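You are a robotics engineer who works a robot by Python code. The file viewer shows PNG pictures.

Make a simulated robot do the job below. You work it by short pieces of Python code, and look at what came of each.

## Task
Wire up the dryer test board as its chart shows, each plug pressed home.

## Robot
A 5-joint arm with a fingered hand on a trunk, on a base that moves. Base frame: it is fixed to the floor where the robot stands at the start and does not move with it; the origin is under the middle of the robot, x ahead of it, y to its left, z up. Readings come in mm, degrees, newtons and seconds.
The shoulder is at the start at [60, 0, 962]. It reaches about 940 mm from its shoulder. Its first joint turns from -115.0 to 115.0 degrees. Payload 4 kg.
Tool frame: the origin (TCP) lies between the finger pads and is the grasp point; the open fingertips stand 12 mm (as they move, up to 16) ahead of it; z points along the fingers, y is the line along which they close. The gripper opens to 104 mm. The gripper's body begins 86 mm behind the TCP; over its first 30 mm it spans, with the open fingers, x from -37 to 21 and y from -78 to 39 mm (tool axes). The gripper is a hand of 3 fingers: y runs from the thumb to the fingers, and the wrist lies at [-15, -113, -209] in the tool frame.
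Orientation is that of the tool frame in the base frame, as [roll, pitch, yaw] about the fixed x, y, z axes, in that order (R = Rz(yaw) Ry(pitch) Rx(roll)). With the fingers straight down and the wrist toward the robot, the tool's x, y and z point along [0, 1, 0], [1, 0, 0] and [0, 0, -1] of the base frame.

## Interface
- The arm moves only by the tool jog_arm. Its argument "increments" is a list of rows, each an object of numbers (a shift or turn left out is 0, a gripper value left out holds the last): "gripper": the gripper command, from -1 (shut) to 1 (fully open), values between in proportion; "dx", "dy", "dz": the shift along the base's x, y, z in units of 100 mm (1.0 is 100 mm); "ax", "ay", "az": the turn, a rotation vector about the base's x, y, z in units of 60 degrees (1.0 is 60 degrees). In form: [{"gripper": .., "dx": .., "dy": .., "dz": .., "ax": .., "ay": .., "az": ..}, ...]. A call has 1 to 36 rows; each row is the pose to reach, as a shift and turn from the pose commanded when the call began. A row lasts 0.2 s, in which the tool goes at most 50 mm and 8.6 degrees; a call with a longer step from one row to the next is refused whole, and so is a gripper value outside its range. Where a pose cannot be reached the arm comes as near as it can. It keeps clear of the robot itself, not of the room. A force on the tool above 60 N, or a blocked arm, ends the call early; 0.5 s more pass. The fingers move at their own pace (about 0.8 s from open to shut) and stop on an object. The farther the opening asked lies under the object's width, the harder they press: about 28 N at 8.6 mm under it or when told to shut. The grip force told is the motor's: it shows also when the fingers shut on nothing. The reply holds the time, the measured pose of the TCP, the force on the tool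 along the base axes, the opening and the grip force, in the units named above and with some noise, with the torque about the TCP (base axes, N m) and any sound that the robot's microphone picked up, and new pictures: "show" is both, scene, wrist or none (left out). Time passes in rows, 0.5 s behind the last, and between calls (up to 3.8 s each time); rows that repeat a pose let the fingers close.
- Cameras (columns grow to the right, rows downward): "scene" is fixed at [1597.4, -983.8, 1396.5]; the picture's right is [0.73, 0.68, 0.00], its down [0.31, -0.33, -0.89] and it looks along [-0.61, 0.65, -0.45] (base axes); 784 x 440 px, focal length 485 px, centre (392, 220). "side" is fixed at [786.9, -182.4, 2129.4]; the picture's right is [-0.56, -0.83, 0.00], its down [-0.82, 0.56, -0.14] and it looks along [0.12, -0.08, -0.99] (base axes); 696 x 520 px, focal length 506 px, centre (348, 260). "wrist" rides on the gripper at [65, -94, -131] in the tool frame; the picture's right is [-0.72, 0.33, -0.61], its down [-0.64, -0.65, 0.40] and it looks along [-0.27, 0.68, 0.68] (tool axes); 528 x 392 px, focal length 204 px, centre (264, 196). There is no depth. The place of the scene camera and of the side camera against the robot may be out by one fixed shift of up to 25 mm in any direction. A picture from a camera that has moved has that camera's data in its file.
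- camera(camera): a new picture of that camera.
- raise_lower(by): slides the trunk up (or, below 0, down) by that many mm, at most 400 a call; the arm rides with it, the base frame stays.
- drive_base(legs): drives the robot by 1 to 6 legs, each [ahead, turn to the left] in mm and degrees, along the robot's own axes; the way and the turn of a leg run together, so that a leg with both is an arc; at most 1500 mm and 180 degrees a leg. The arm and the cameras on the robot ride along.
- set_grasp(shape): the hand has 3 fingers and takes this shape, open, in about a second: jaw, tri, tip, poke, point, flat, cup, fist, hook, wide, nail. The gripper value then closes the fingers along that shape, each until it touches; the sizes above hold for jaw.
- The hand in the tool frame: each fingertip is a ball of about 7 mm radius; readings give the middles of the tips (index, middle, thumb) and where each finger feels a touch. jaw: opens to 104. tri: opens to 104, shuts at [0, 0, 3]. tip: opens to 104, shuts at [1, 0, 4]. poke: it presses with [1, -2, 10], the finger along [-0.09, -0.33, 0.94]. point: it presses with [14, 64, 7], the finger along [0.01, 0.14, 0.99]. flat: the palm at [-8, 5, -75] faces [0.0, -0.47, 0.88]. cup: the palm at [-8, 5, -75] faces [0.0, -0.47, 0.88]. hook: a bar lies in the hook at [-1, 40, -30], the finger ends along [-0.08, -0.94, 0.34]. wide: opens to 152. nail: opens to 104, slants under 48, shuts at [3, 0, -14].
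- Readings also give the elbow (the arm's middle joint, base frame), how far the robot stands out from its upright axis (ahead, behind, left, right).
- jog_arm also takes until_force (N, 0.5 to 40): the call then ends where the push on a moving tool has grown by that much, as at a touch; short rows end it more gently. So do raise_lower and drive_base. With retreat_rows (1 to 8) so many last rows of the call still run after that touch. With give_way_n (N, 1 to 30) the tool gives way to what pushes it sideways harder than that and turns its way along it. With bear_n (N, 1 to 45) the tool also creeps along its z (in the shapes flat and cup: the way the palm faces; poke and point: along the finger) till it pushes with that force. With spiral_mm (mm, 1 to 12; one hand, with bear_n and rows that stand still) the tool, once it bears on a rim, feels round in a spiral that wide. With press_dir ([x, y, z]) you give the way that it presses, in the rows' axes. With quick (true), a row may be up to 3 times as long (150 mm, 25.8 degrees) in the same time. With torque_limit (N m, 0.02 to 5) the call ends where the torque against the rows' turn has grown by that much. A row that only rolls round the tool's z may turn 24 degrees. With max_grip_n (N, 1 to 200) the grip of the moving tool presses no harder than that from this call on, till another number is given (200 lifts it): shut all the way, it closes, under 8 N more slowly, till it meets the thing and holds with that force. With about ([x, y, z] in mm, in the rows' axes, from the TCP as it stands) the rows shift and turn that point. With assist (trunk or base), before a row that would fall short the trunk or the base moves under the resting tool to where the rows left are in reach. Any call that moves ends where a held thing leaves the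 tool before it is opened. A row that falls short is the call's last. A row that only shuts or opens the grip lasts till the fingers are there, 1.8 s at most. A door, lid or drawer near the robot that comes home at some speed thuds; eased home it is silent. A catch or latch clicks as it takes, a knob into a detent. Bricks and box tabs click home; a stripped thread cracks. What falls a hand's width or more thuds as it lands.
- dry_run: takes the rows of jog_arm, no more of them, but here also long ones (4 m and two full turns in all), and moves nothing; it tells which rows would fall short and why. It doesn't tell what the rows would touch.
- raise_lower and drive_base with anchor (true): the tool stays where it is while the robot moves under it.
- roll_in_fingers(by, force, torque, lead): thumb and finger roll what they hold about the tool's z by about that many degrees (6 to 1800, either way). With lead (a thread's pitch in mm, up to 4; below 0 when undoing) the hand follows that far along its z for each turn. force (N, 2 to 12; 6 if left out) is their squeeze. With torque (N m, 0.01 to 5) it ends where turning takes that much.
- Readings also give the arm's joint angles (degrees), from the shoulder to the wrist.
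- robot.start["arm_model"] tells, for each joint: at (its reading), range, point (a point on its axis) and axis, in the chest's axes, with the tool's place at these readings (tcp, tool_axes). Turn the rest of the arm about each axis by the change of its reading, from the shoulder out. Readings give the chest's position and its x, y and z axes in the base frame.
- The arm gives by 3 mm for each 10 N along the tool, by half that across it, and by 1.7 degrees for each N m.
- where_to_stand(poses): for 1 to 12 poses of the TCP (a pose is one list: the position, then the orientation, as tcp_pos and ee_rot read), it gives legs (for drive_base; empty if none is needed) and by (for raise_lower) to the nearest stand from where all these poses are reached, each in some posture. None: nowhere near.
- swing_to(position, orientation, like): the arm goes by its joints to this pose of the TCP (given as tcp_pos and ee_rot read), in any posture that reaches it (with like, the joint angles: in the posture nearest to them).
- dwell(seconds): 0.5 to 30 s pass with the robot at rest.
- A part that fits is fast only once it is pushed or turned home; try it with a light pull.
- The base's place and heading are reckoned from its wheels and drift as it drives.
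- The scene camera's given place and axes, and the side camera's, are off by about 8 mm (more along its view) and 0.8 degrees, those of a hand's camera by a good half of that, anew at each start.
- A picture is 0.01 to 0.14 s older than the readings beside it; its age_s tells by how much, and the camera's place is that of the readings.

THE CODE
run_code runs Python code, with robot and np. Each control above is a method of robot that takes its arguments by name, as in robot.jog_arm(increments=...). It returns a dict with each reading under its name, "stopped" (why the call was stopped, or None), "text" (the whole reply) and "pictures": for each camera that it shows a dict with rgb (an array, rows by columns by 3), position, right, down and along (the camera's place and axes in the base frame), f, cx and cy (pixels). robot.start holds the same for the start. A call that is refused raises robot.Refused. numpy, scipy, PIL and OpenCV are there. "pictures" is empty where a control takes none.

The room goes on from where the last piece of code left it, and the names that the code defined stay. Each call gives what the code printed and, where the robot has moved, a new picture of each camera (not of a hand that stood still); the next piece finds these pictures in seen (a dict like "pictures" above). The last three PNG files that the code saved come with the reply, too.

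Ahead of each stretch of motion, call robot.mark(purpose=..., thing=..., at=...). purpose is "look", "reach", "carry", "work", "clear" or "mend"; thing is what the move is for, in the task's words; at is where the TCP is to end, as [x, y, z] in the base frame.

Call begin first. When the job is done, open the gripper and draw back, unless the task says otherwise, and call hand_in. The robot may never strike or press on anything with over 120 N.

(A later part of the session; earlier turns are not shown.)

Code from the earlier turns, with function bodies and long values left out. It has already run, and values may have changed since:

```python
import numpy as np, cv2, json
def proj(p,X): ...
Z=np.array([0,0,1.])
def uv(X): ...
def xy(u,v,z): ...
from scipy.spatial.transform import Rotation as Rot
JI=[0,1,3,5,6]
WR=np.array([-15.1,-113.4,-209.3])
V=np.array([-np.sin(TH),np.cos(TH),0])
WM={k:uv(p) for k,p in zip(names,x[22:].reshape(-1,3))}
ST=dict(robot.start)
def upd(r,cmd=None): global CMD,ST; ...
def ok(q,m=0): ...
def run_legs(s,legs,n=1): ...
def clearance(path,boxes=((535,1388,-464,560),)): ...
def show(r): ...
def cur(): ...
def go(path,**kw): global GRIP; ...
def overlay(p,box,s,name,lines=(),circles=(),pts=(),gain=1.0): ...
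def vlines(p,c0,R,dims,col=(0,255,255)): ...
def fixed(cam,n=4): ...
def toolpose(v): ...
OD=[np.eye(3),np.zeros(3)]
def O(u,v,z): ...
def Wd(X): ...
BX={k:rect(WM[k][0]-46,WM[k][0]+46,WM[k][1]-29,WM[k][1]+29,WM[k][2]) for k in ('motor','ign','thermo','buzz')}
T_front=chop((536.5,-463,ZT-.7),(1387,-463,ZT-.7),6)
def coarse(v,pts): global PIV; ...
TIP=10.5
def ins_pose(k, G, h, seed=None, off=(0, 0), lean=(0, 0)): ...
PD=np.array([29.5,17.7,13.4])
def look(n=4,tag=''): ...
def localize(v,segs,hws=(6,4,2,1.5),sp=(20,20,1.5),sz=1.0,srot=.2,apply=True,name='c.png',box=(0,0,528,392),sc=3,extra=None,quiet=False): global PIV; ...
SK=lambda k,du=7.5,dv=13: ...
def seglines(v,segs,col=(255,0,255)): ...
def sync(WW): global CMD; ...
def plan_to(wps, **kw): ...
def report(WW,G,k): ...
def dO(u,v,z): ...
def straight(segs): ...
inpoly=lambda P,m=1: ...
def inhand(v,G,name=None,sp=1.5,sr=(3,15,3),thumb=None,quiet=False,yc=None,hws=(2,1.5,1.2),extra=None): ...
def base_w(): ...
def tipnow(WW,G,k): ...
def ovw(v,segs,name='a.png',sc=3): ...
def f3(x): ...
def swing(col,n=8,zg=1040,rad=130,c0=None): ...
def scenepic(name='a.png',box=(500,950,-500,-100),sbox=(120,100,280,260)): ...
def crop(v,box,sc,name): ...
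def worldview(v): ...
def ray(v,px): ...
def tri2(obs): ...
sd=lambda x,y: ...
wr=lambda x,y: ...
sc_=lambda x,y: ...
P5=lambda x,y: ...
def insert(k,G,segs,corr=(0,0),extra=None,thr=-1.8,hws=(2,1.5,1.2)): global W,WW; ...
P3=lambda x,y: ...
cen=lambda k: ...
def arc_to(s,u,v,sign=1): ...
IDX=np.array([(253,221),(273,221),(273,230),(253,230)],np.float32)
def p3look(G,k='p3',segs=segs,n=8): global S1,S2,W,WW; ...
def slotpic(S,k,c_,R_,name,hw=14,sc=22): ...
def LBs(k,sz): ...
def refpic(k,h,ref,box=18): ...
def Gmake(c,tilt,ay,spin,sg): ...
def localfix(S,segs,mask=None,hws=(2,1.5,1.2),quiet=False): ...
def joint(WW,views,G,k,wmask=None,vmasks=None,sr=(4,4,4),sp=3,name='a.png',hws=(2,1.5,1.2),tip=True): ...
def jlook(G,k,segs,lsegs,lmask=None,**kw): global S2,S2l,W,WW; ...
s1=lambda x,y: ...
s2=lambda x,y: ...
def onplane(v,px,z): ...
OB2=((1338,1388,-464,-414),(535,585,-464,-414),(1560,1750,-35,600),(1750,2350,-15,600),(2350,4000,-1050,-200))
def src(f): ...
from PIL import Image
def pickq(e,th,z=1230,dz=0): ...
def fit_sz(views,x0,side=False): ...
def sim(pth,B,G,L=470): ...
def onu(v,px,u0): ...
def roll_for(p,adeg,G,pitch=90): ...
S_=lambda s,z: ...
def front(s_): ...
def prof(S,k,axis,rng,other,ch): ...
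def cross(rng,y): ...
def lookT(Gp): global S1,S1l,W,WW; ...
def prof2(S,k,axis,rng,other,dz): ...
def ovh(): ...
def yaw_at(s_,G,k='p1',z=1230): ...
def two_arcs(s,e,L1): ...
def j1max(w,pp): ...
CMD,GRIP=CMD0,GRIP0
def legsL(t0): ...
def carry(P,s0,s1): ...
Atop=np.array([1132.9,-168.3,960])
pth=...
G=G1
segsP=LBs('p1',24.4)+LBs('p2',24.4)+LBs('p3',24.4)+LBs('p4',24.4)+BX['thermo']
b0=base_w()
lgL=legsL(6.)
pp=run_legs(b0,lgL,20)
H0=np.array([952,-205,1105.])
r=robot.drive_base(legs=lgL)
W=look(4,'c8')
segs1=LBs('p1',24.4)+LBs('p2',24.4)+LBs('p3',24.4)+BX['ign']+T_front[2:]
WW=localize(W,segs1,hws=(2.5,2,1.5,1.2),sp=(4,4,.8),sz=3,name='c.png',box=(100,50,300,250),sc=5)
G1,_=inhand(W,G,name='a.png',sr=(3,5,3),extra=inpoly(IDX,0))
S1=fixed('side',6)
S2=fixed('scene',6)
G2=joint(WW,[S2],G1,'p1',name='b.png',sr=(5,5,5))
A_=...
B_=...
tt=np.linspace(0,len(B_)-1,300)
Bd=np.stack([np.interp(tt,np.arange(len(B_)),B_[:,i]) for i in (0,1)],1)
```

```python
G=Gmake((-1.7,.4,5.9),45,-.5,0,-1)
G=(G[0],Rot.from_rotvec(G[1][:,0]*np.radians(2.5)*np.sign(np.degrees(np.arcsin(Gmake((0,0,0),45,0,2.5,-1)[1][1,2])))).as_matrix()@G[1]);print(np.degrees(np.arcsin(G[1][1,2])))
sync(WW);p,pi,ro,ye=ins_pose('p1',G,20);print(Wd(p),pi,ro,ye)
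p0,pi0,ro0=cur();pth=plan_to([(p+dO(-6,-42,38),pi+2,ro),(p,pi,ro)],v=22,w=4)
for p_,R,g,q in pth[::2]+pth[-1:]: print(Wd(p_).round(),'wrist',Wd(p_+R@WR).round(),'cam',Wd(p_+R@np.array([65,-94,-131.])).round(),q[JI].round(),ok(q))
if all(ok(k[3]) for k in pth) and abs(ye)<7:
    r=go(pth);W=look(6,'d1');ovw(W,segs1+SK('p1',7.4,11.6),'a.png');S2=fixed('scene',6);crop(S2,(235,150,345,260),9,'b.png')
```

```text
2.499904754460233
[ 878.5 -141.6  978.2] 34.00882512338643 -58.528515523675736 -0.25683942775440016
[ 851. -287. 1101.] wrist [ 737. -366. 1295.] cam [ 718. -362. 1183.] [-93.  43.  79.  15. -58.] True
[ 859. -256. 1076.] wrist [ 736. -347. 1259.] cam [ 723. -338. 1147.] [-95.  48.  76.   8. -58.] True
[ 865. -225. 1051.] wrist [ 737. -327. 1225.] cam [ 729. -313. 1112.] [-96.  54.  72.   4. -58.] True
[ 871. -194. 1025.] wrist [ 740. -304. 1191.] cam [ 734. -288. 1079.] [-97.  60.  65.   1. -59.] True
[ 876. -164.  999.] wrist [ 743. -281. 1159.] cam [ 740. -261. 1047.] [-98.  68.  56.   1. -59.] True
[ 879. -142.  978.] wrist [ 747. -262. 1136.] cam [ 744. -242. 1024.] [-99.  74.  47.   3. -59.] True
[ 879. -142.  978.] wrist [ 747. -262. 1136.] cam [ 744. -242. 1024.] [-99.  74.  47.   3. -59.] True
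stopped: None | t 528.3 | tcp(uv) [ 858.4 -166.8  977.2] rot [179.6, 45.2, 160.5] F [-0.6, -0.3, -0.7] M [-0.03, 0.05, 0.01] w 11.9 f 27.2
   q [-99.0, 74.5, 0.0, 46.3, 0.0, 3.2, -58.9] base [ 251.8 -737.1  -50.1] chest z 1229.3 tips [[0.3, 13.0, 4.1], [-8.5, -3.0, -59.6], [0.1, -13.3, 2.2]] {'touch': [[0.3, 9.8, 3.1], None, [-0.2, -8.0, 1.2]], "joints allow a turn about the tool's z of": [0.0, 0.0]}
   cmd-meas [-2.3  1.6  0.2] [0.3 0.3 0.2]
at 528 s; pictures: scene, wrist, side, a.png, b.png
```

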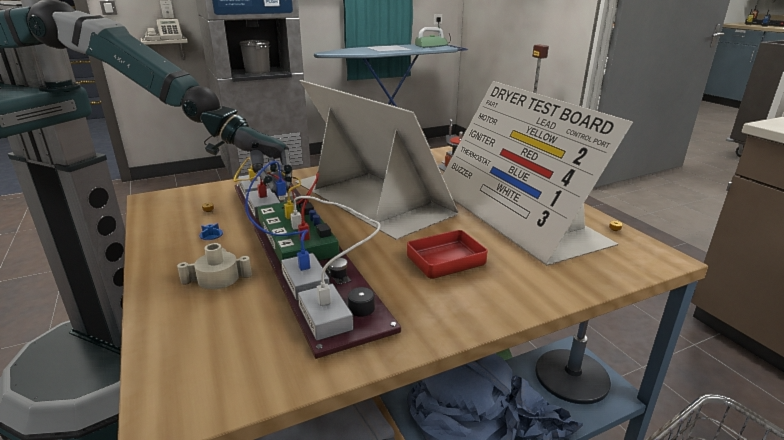

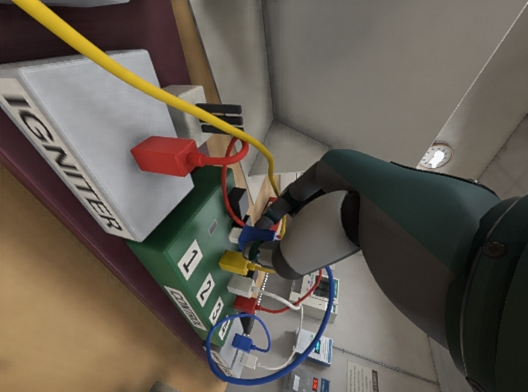

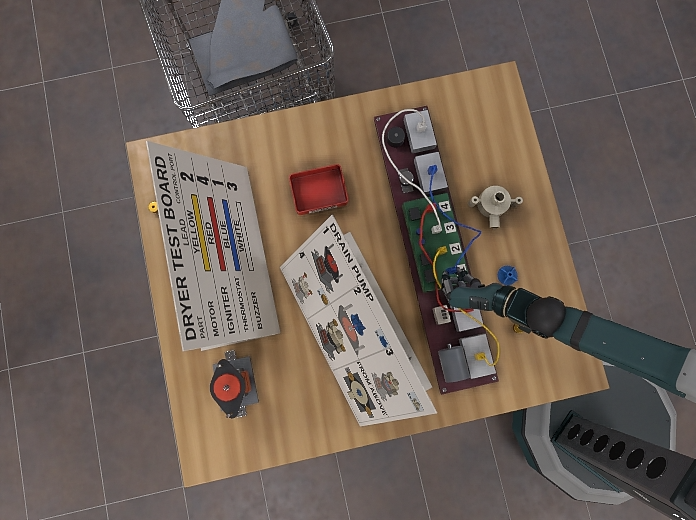

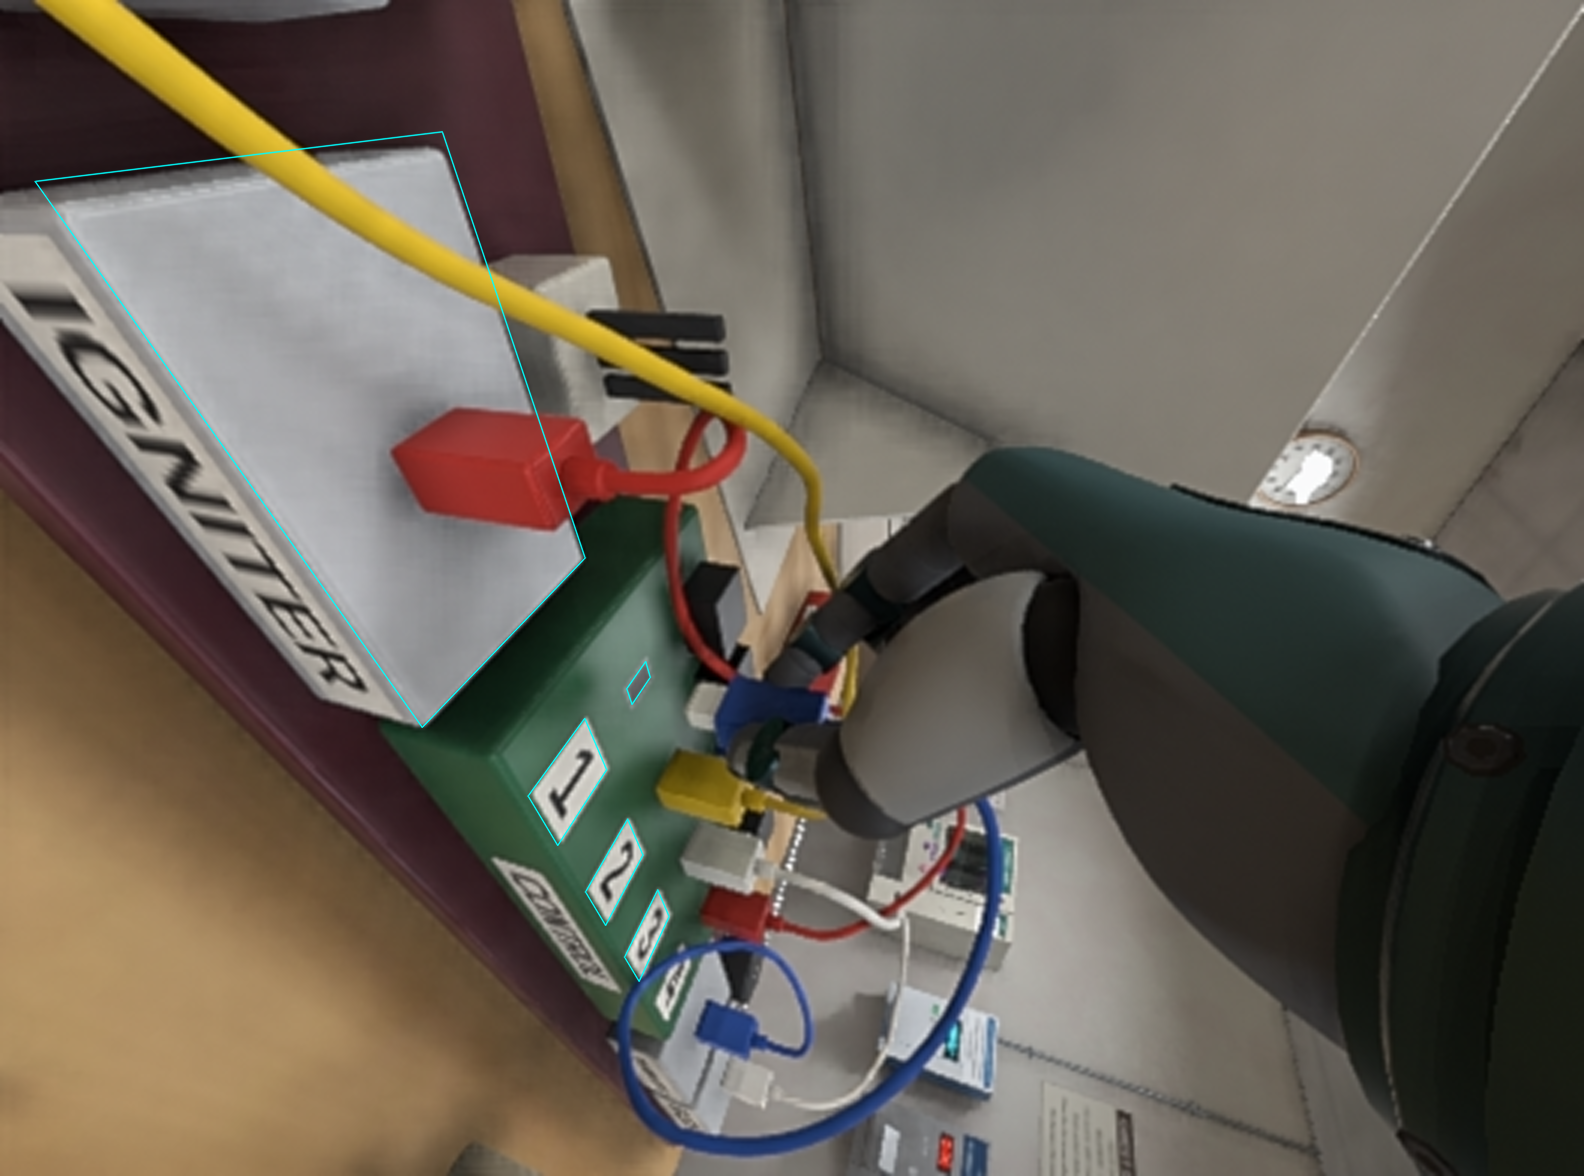

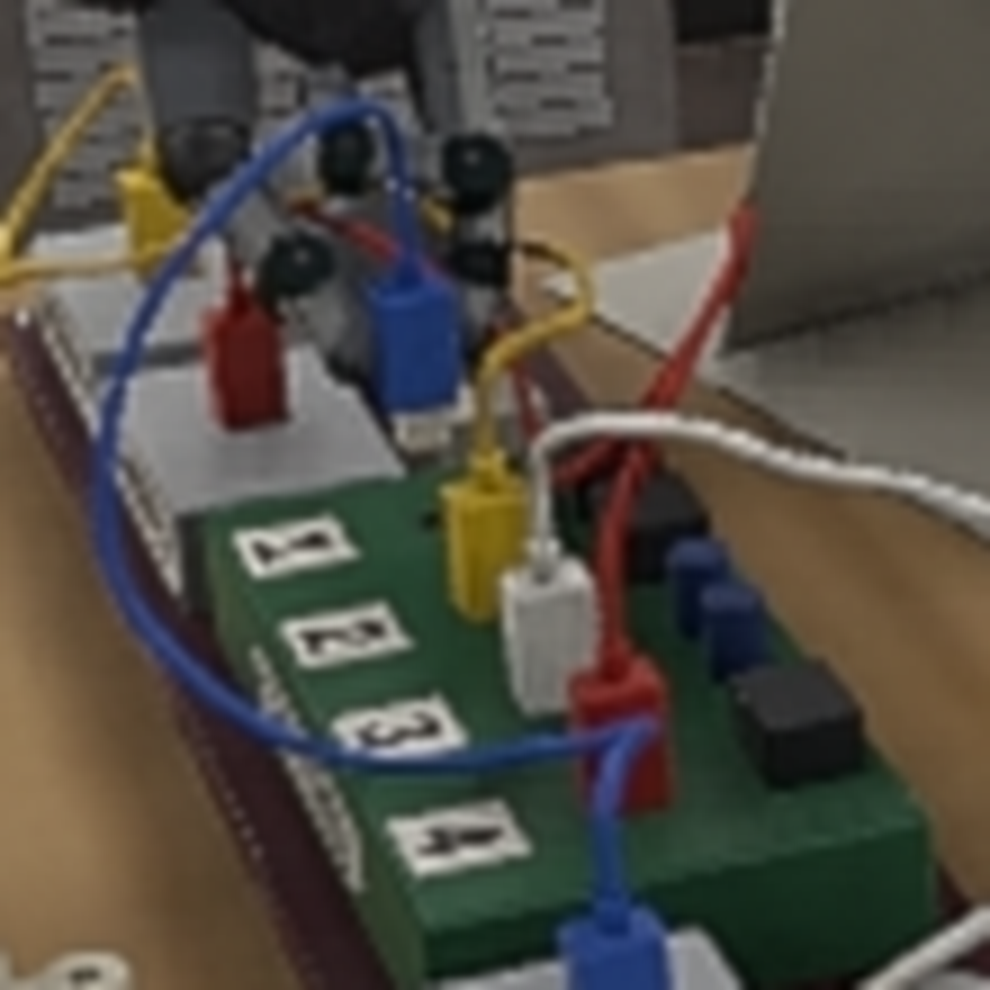

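```python
segs2=LBs('p1',24.4)+LBs('p2',24.4)+LBs('p3',24.4)+SK('p1',7.4,11.6)+[s_ for s_ in BX['ign'] if s_[0][0]>830 and s_[1][0]>830]
W=look(8,'d1');WW=localize(W,segs2,hws=(2.5,1.5,1.2),sp=(3,3,.4),sz=3,name='c.png',box=(130,180,290,330),sc=7);print(uv(toolpose(WW)[0]),Wd(CMD[0]))
G1,_=inhand(W,G,sr=(3,5,3),extra=inpoly(IDX,0));report(WW,G1,'p1')
S2=fixed('scene',8);bm=inpoly(np.array([(240,220),(300,226),(300,240),(240,240)],np.float32),0)
S2l=localfix(S2,LBs('p1',24.4)+LBs('p2',24.4)+LBs('p4',24.4))
G2=joint(WW,[S2l],G1,'p1',name='a.png',sr=(5,5,5));print('ay',np.degrees(np.arcsin(G2[1][1,0])))
```

```text
localize [0.4, 1.22, -0.01, 0.19, 0.3, 0.0, 0.0] sd [0.26, 0.21, 0.19, 0.24] rms 0.17 168
[ 879.8 -142.9  977.6] [ 878.1 -142.8  978.2]
in hand: centre [-2.   1.   7.1] tilt 38.3 axis y -6.8 spin 4.2 change [-0.3  0.6  1.2  5.5  6.3 -3.5] sd [0.2 0.3 0.4 1.6 0.8 1.3] rms 0.22 59
tip end - socket [-0.3 -3.5 19. ] lean [-6.  -6.5] yaw -1.2
local shift [0.1 0.1] rms 0.14 102
joint [-3.4 -0.7  1.3  1.5 -5.4  1.4 -0.3] sd [0.2 0.1 0.1 0.4 0.6 1.2 0.1] rms 0.33 148 | centre [-0.8 -0.8  4.1] tilt 43.3
tip end - socket [-1.2 -4.  20.1] lean [-1.3 -3.3] yaw -0.2
ay -3.7100626583994947
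at 528 s; pictures: c.png, a.png
```

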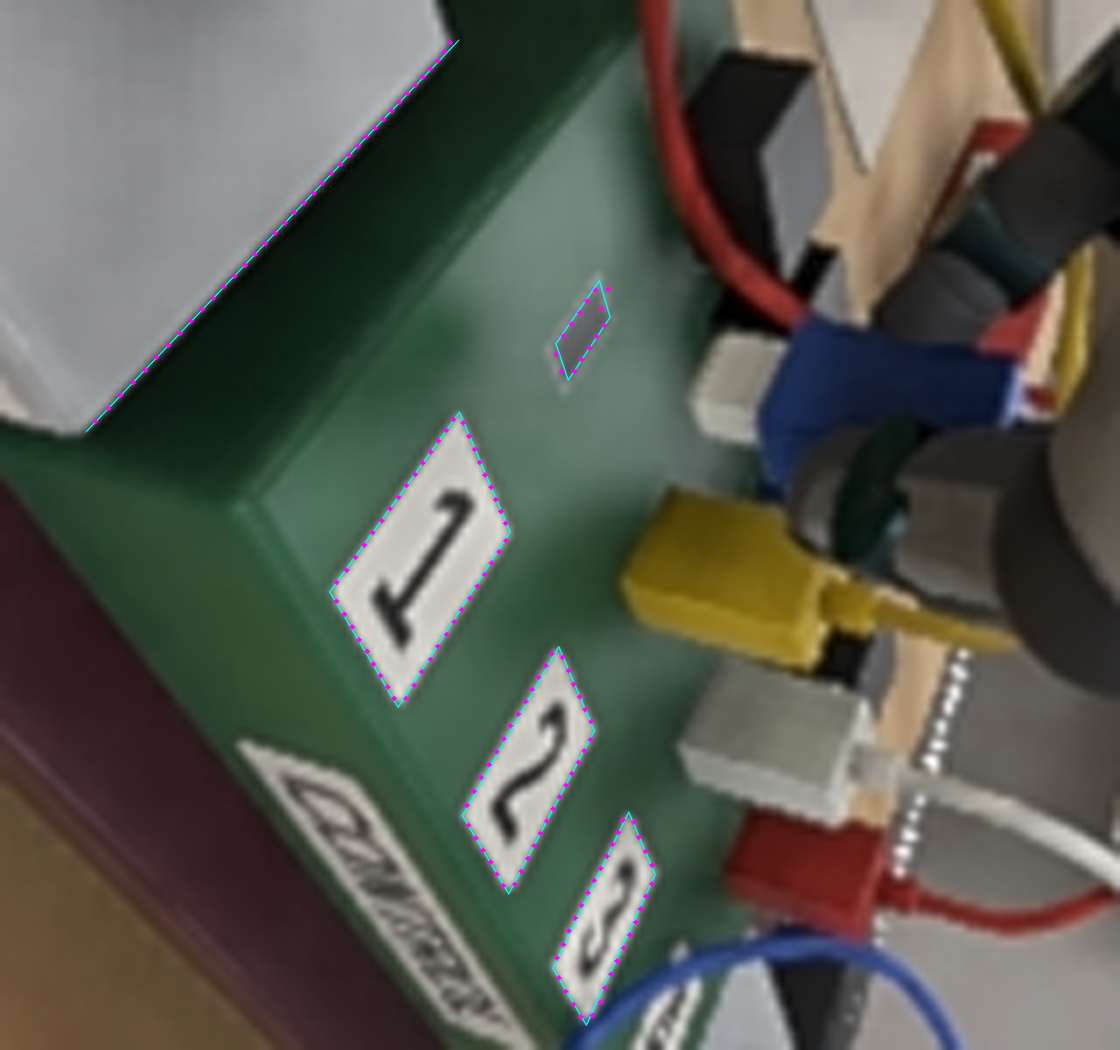

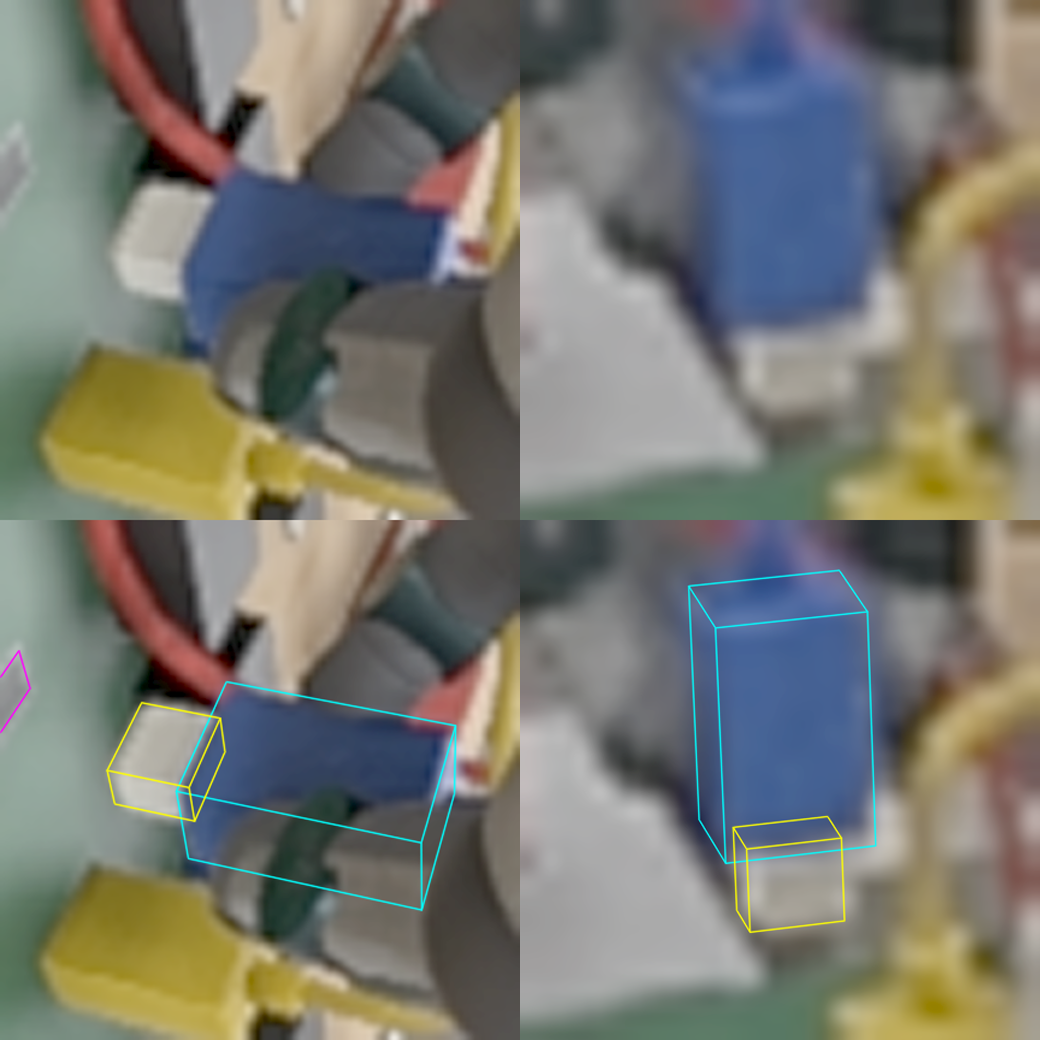

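```python
G=G2;sync(WW);p,pi,ro,ye=ins_pose('p1',G,4.5,off=(-.4,-.4),lean=(-.3,-.8));print(Wd(p),pi,ro,ye)
r=go(plan_to([(p+6*Z,pi,ro),(p,pi,ro)],v=6,w=2))
def look1(Gp):
    global W,WW,S2,S2l
    W=look(8,'d2');WW=localize(W,segs2[:12]+segs2[16:],hws=(2.5,1.5,1.2),sp=(3,3,.4),sz=3,name='c.png',box=(130,180,290,330),sc=7)
    S2=fixed('scene',10);S2l=localfix(S2,LBs('p1',24.4)+LBs('p2',24.4)+LBs('p4',24.4));report(WW,Gp,'p1')
    Gn=joint(WW,[S2l],Gp,'p1',name='a.png',sr=(3,3,3),sp=2,vmasks=[inpoly(np.array([(284,203),(295,203),(295,222),(284,222)],np.float32),0)]);print('ay',np.degrees(np.arcsin(Gn[1][1,0])));return Gn
G3=look1(G)
```

```text
[ 880.1 -140.4  962. ] 31.382440620526005 -57.68639770921428 -0.7357278716480948
stopped: None | t 529.5 | tcp(uv) [ 856.7 -163.3  960.6] rot [176.0, 46.3, 157.5] F [0.2, 0.2, -0.1] M [0.0, 0.02, -0.02] w 11.9 f 28.6
   q [-99.1, 76.4, 0.0, 46.6, 0.0, -1.5, -57.9] base [ 251.9 -737.   -50.1] chest z 1229.3 tips [[0.3, 13.0, 4.1], [-8.5, -3.0, -59.6], [0.1, -13.3, 2.2]] {'touch': [[0.5, 10.4, 4.3], None, [-0.1, -8.3, 2.0]], "joints allow a turn about the tool's z of": [0.0, 0.0]}
   cmd-meas [1.3 0.4 0.6] [ 0.2  0.1 -0. ]
localize [0.35, -1.27, -0.04, 0.0, 0.31, -0.04, 0.01] sd [0.34, 0.21, 0.2, 0.23] rms 0.15 157
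local shift [0.1 0.1] rms 0.14 102
tip end - socket [-0.3  0.2  4.2] lean [-0.3 -0.8] yaw -0.6
joint [-1.1 -0.4  0.4  0.7 -4.  -1.9 -0.4] sd [0.2 0.1 0.1 0.4 0.7 1.1 0.1] rms 0.32 138 | centre [-0.6 -1.4  3.1] tilt 46.9
tip end - socket [0.4 0.4 4.7] lean [3.2 1.3] yaw -2.5
ay -1.7558265656159513
at 530 s; pictures: scene, wrist, side, c.png, a.png
```

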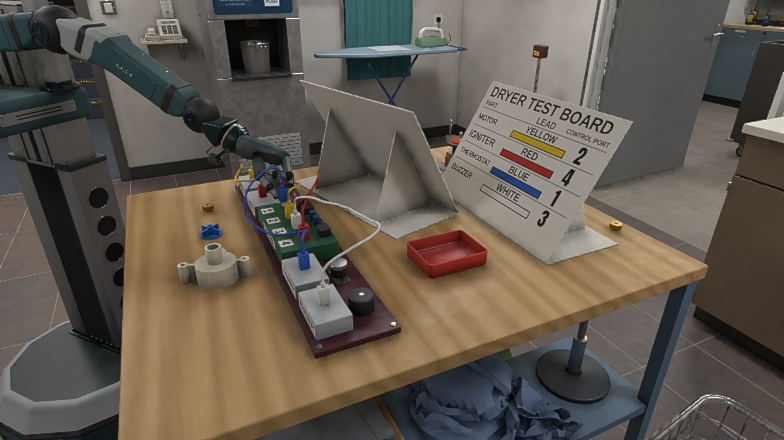

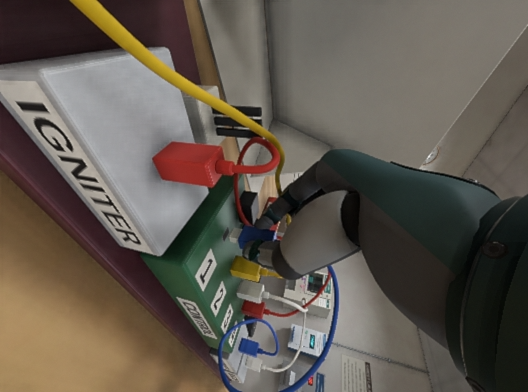

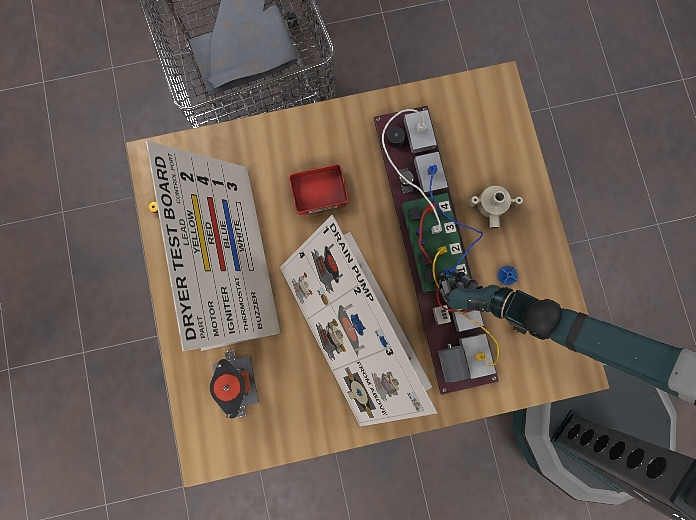

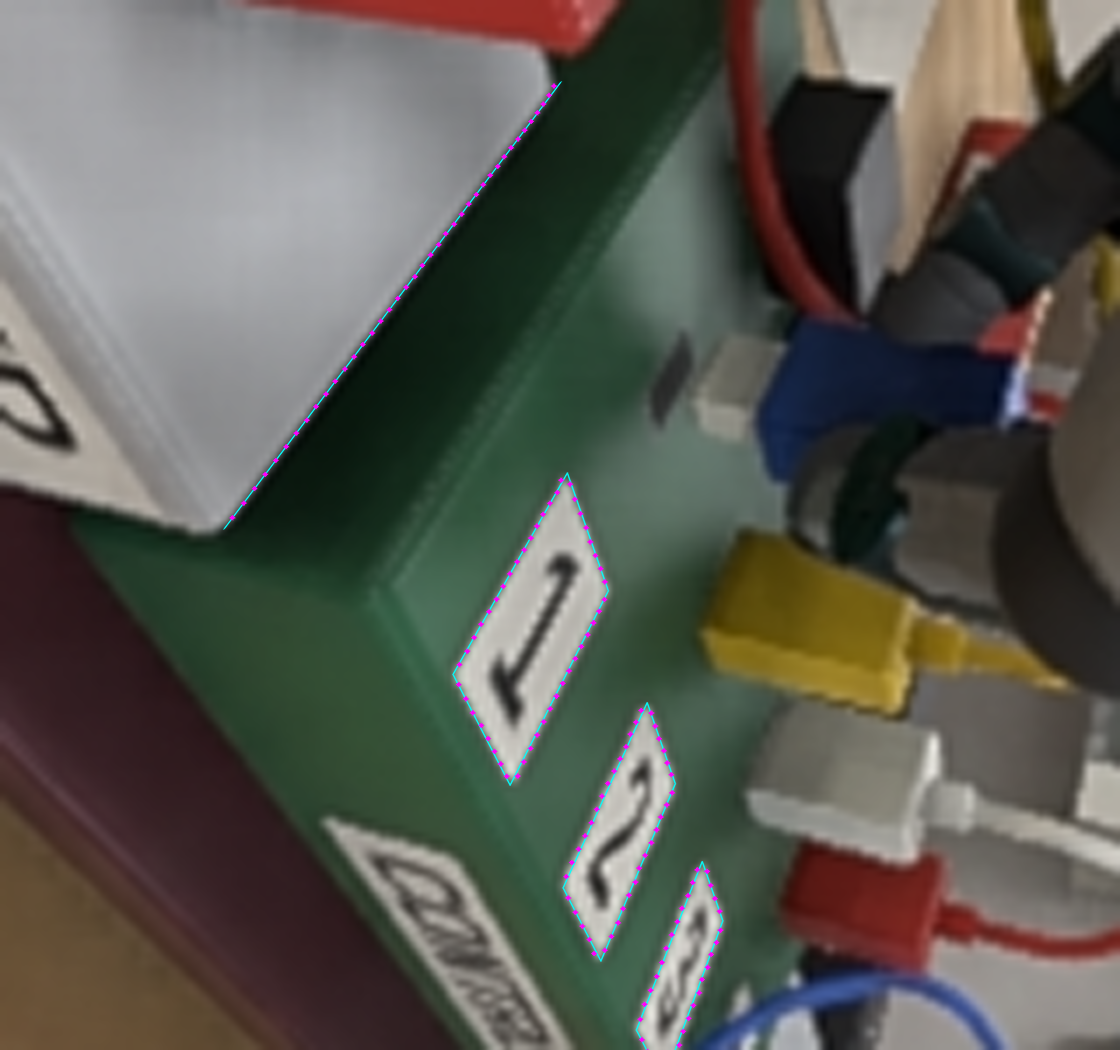

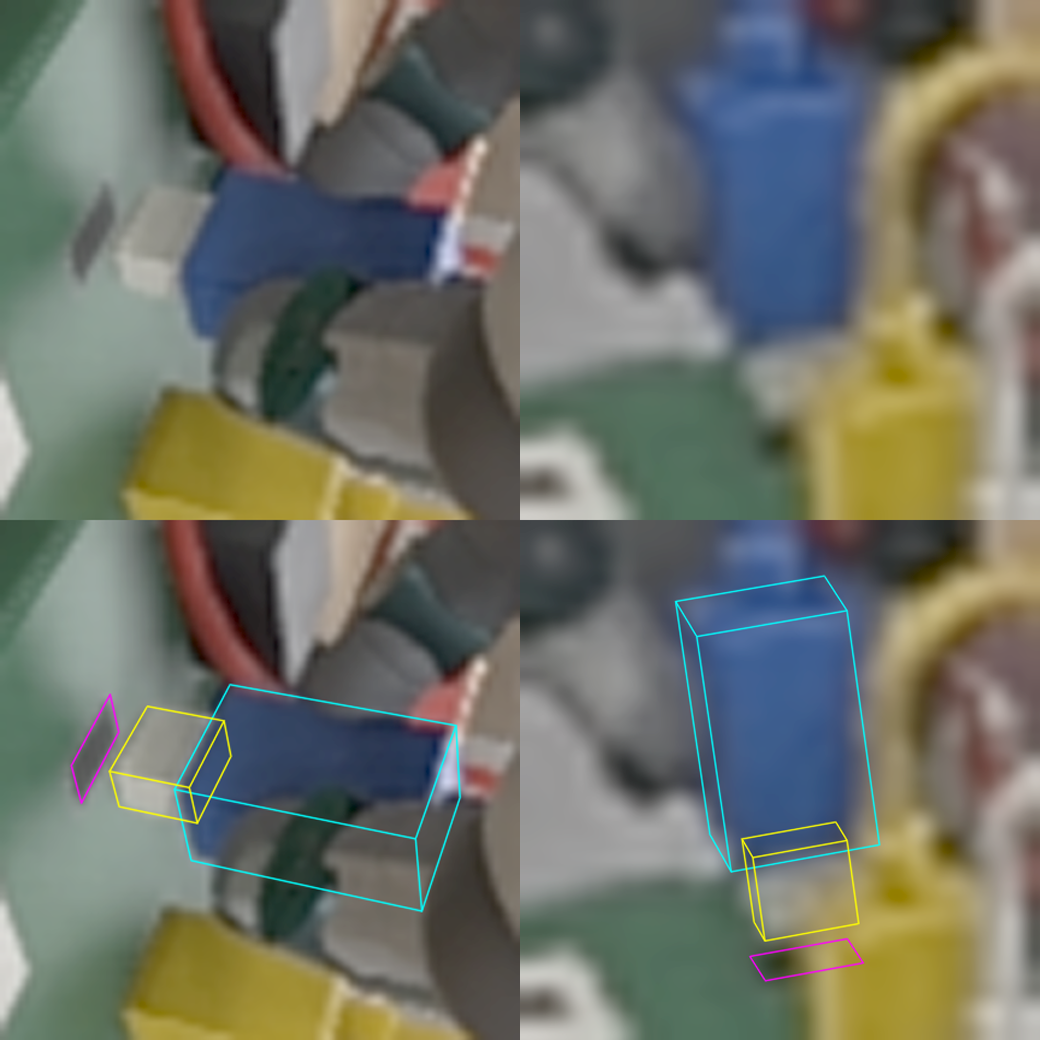

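```python
def extr(v,k,h0,h1,du=7.4,dv=11.6):
    L=seglines(v,SK(k,du,dv))
    for a in (-1,1):
        for b in (-1,1):
            P=xy(WM[k][0]+a*du/2,WM[k][1]+b*dv/2,WM[k][2]);L.append((proj(v,P+h0*Z),proj(v,P+h1*Z),(255,255,0)))
    return L
bx=(216,220,252,250);a=overlay(WW,bx,22,None,gain=1.5);b=overlay(WW,bx,22,None,extr(WW,'p1',0,16),gain=1.5)
Image.fromarray(np.hstack([a,b])).save('a.png')
q=proj(S2l,xy(*WM['p1'])+14*Z);bx=(int(q[0])-12,int(q[1])-17,int(q[0])+12,int(q[1])+11)
Rp=np.stack([-Z,V,np.cross(-Z,V)],1);cy=xy(WM['p1'][0],WM['p1'][1],WM['p1'][2]+4.5+TIP+PD[0]/2)
a=overlay(S2l,bx,28,None,gain=1.4);b=overlay(S2l,bx,28,None,extr(S2l,'p1',0,15)+vlines(S2l,cy,Rp,PD),gain=1.4)
Image.fromarray(np.hstack([a,b])).save('b.png')
S1=fixed('side',10);S1l=localfix(S1,LBs('p2',24.4)+LBs('p3',24.4)+LBs('p4',24.4));pw,Rw=toolpose(WW);slotpic(S1l,'p1',pw+Rw@G3[0],Rw@G3[1],'c.png',hw=14,sc=24)
```

```text
local shift [-0.  0.] rms 0.18 117
at 530 s; pictures: a.png, b.png, c.png
```

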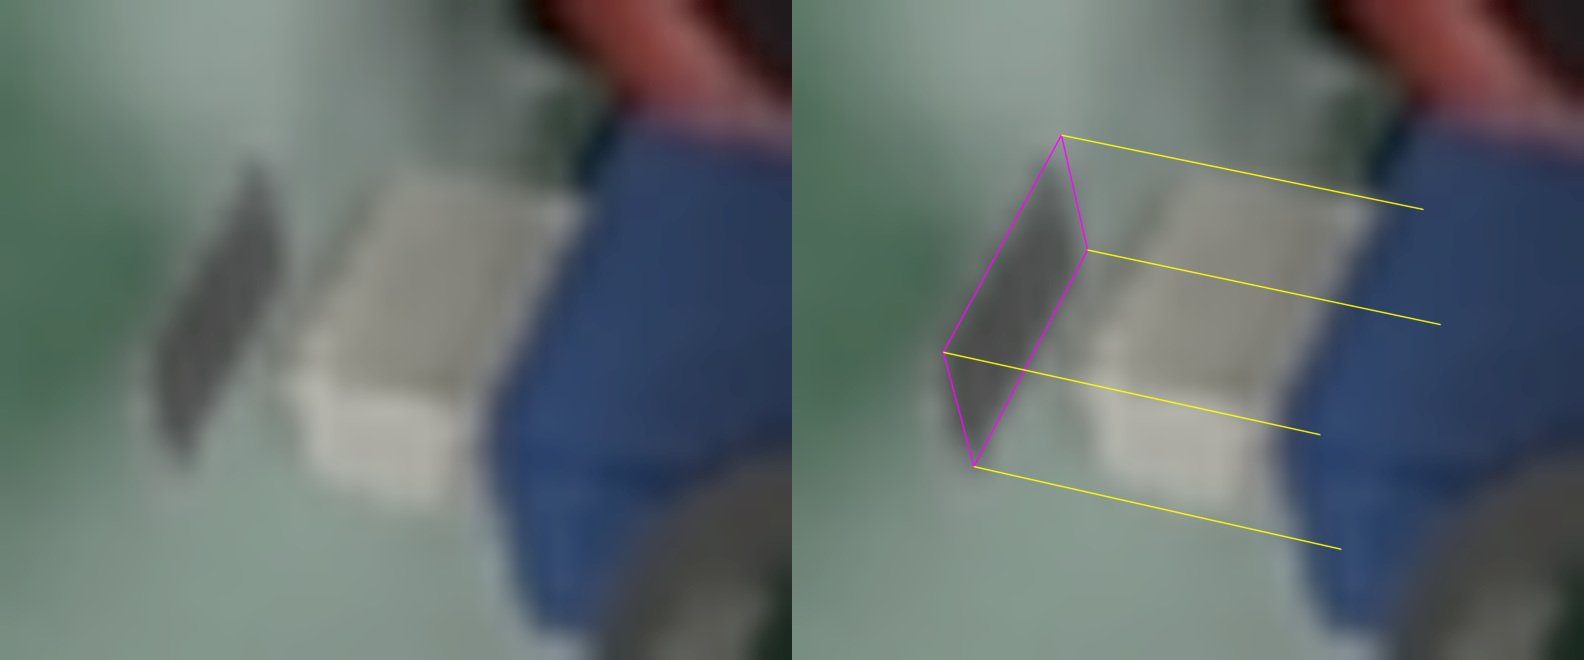

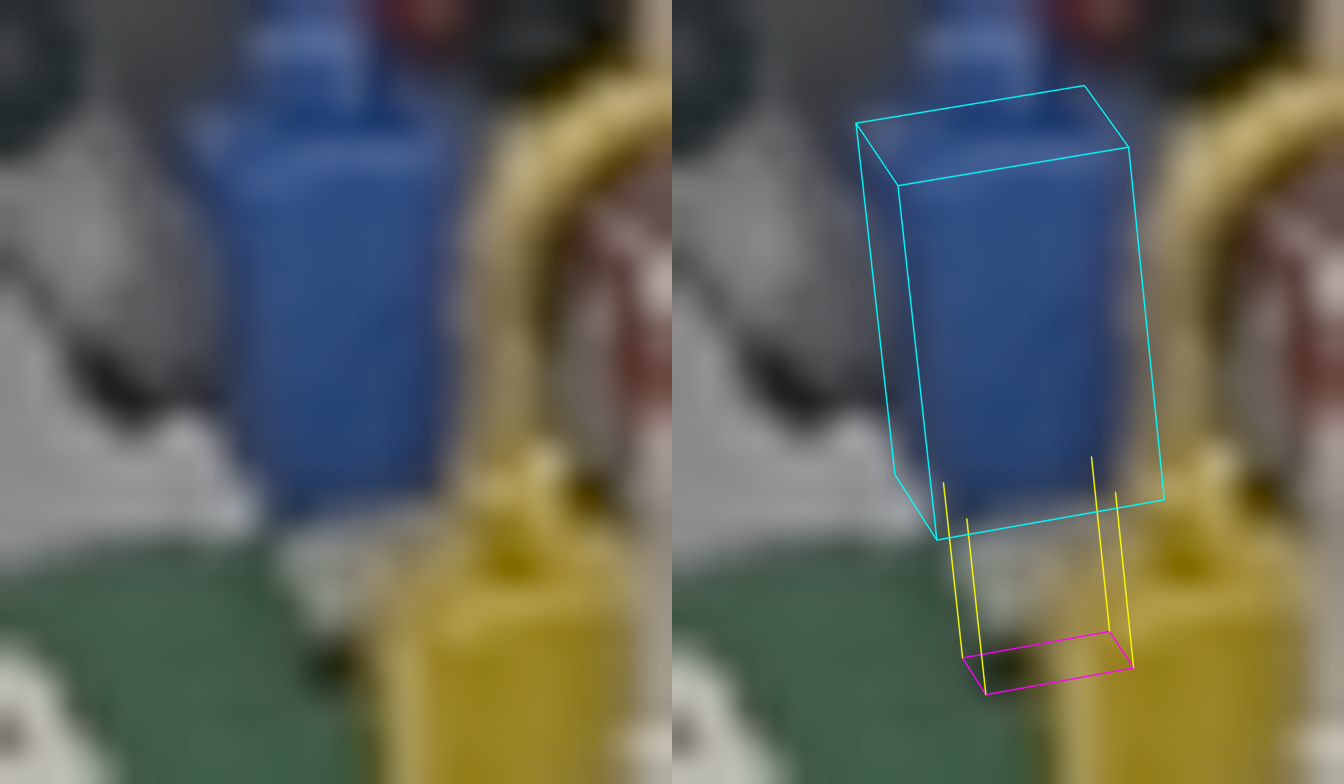

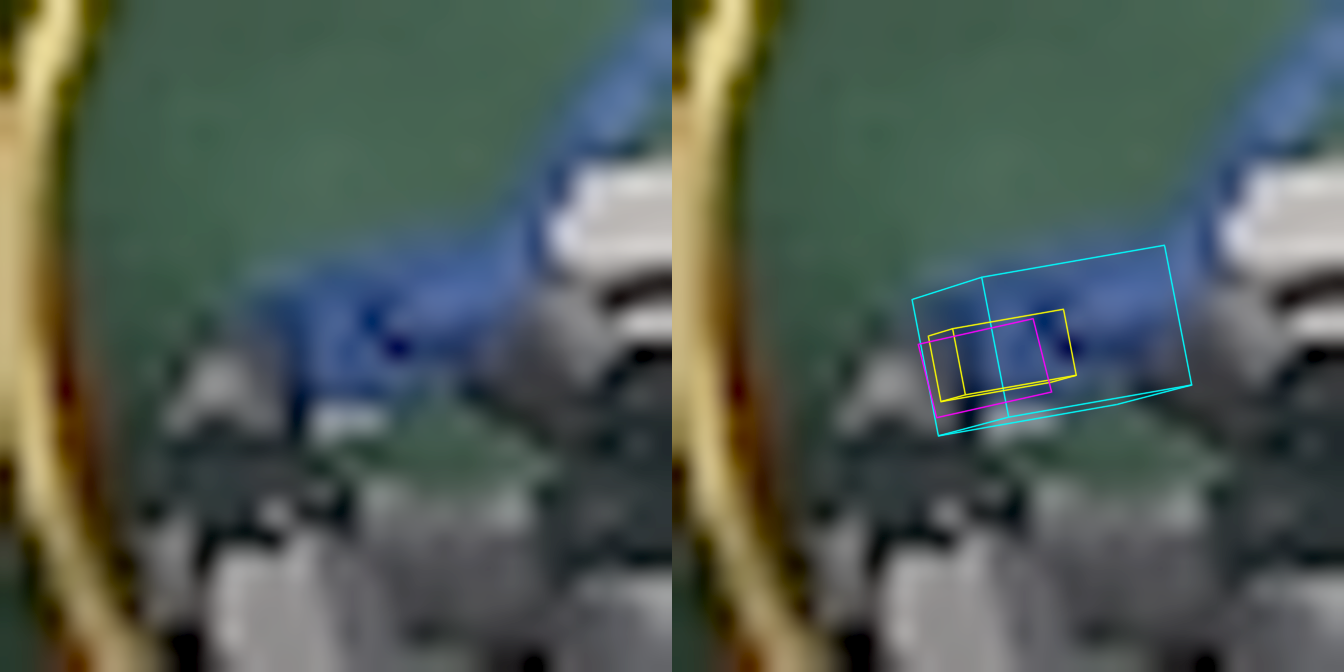

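```python
G=G3;robot.mark(purpose='work',thing='blue lead (free plug)',at=[float(k) for k in CMD[0]-15*Z])
z0=uv(toolpose(WW)[0])[2]
r=go(straight([(dO(.5,-.3,-1.5),1.5),(dO(.5,-.3,-15),1.3)]),until_force=6)
def wlook():
    global W,WW
    W=look(4,'d3');WW=localize(W,segs2[:8]+segs2[16:],hws=(3,2,1.5,1.2),sp=(3,3,.4),sz=3,name=None);print('sunk',z0-uv(toolpose(WW)[0])[2]);report(WW,G,'p1')
    overlay(WW,(205,205,295,275),12,'a.png',seglines(WW,SK('p1',7.4,11.6)),gain=1.5)
wlook();t=tipnow(WW,G,'p1')
if t[2]<-1.8:
    r=go(straight([(dO(0,0,-(t[2]+10+11)),1.5)]),until_force=24);print('heard',r.get('heard'));wlook()
```

```text
stopped: stopped in row 13: the force on the tool changed by as much as was asked; the commanded pose now lies on the row's line, as far along as the tool got | t 532.6 | tcp(uv) [ 857.4 -162.5  952.6] rot [176.0, 46.3, 157.5] F [-0.9, 0.7, 1.7] M [-0.02, -0.01, -0.03] w 11.9 f 28.5
   q [-99.1, 77.7, 0.0, 45.5, 0.0, -1.6, -57.9] base [ 251.5 -737.2  -50.1] chest z 1229.2 tips [[0.4, 13.0, 3.6], [-8.5, -3.0, -59.6], [-1.6, -13.3, 2.4]] {'touch': [[0.5, 10.3, 3.3], None, [-0.8, -8.5, 1.3]], "joints allow a turn about the tool's z of": [0.0, 0.0], 'stopped in row 13': "the force on the tool changed by as much as was asked; the commanded pose now lies on the row's line, as far along as the tool got"}
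   cmd-meas [ 1.2 -0.7 -6.4] [ 0.2  0.1 -0.1]
localize [-2.51, -0.44, 0.06, -0.06, 0.32, -0.04, -0.02] sd [0.41, 0.23, 0.22, 0.24] rms 0.14 125
sunk 7.845669076658851
tip end - socket [ 0.8  0.4 -3.2] lean [3.2 1.2] yaw -2.6
stopped: None | t 535.4 | tcp(uv) [ 857.6 -163.3  947.5] rot [175.1, 46.9, 156.8] F [-4.5, 1.7, 22.2] M [0.06, -0.07, -0.16] w 11.9 f 28.5
   q [-99.1, 79.2, 0.0, 44.2, 0.0, -2.7, -57.9] base [ 250.  -739.1  -50.1] chest z 1229.1 tips [[0.0, 13.7, 3.9], [-8.5, -3.0, -59.6], [-3.4, -11.1, 1.1]] {'touch': [[0.1, 11.6, 3.6], None, [-3.0, -6.8, 1.5]], "joints allow a turn about the tool's z of": [0.0, 0.0]}
   cmd-meas [ -0.2   0.8 -12.7] [-0.6  0.6  0. ]
heard None
localize [1.41, 0.8, 0.01, 0.34, 0.36, -0.11, -0.0] sd [0.47, 0.24, 0.23, 0.23] rms 0.15 124
sunk 13.207582597247438
tip end - socket [ 0.8  1.3 -8.5] lean [3.8 2. ] yaw -2.6
at 535 s; pictures: scene, wrist, side, a.png
```

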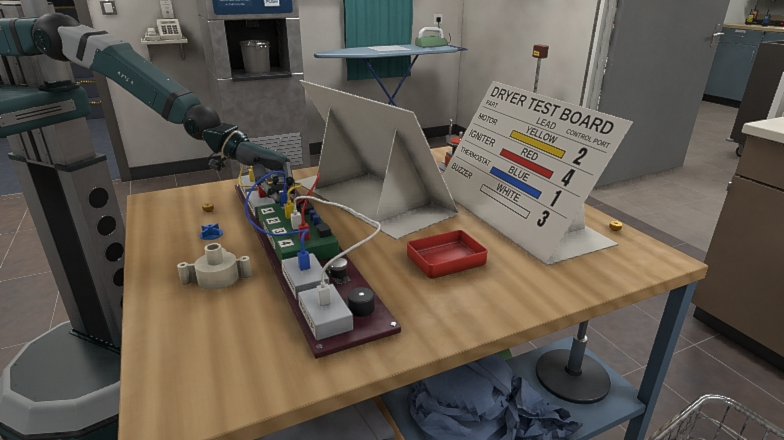

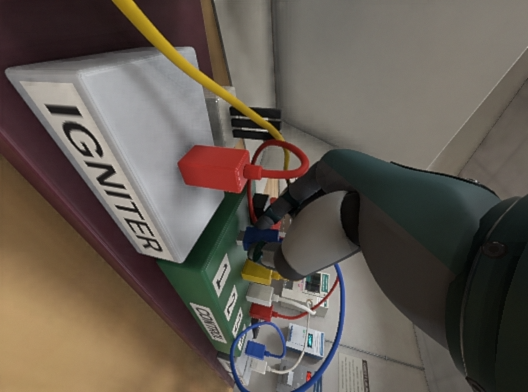

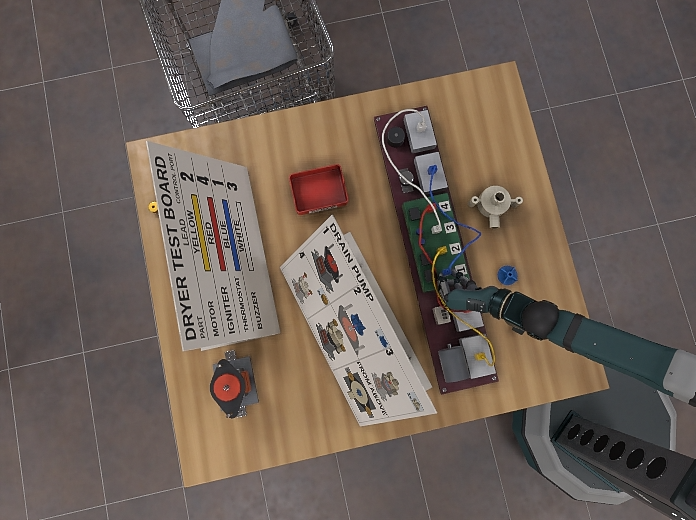

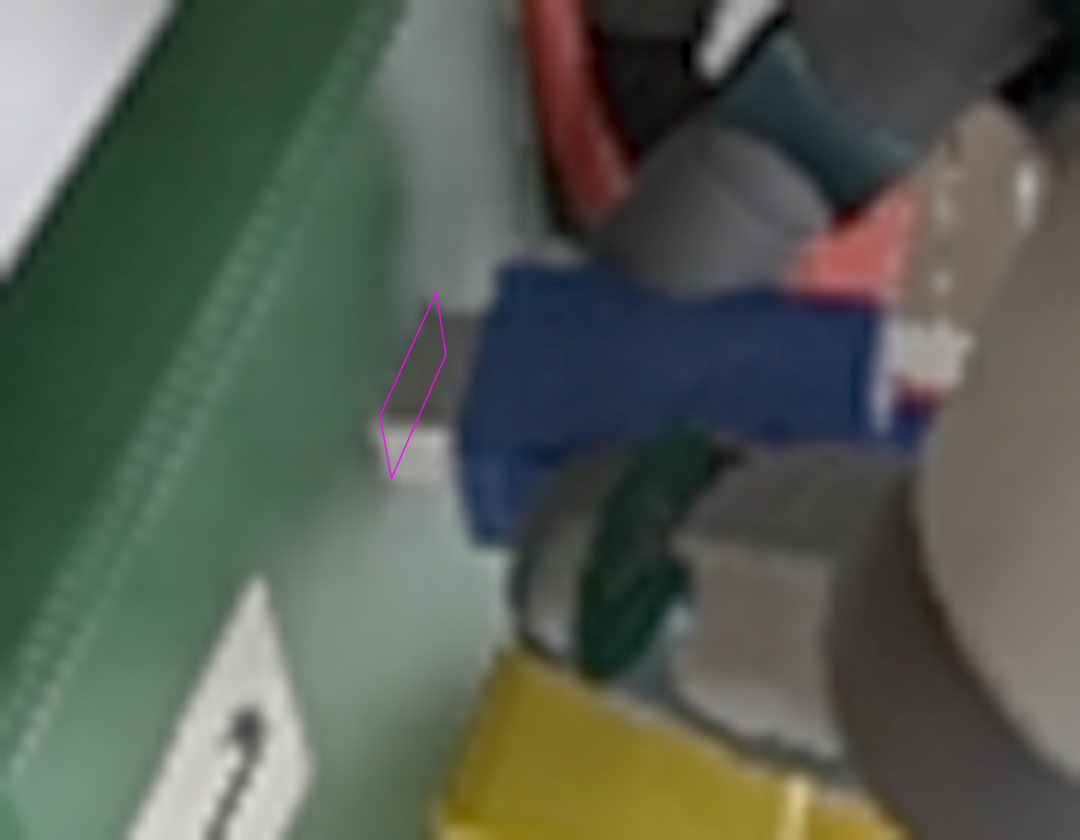

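```python
W=look(6,'e1');WW=localize(W,segs2[:8]+segs2[16:],hws=(3,2,1.5,1.2),sp=(3,3,.4),sz=3,name=None)
S2=fixed('scene',8);S2l=localfix(S2,LBs('p1',24.4)+LBs('p2',24.4)+LBs('p4',24.4));S1=fixed('side',8);S1l=localfix(S1,LBs('p2',24.4)+LBs('p3',24.4)+LBs('p4',24.4))
pw,Rw=toolpose(WW);Rp=np.stack([-Z,G[1][:,1]@Rw.T@V*V/abs(G[1][:,1]@Rw.T@V),np.zeros(3)],1);Rp[:,2]=np.cross(Rp[:,0],Rp[:,1])
cy=xy(WM['p1'][0],WM['p1'][1],WM['p1'][2]-4+TIP+PD[0]/2)
ims=[]
for vw,h in ((WW,32),(S2l,15),(S1l,13)):
    q=proj(vw,cy).round();L=vlines(vw,cy,Rp,PD)+seglines(vw,SK('p1',7.4,11.6));ims.append(cv2.resize(np.vstack([overlay(vw,(*(q-h),*(q+h)),520//(2*h),None,l,gain=1.7) for l in ([],L)]),(520,1040),interpolation=cv2.INTER_CUBIC))
Image.fromarray(np.hstack(ims)).save('b.png')
Gu=(Rw.T@(cy-pw),Rw.T@Rp);print(Gu[0],np.degrees(np.arcsin(Gu[1][1:,0])))
G4=joint(WW,[S2l],Gu,'p1',name='a.png',sr=(6,6,6),sp=3,tip=False,hws=(3,2,1.5,1.2),vmasks=[inpoly(np.array([(284,199),(295,199),(295,222),(284,222)],np.float32),0)])
print(uv(OD[0].T@np.array(ST['wrist_force'])),uv(OD[0].T@np.array(ST['moment'])))
```

```text
localize [0.05, 0.02, -0.01, 0.36, 0.36, -0.1, 0.0] sd [0.47, 0.24, 0.23, 0.23] rms 0.15 124
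local shift [0.1 0.1] rms 0.14 102
local shift [-0. -0.] rms 0.18 116
[-4.5 -1.6  0.6] [-3.6 43. ]
joint [ 0.   1.3 -1.5 -6.9  3.  -6.6 -0.4] sd [0.4 0.1 0.1 0.5 1.  2.  0.2] rms 0.26 71 | centre [-3.  -0.5  1.5] tilt 41.2
tip end - socket [-0.7 -2.1 -5.3] lean [-0.7 -7.5] yaw -6.6
[-4.8 -0.1 22.2] [ 0.1 -0.  -0.2]
at 535 s; pictures: b.png, a.png
```

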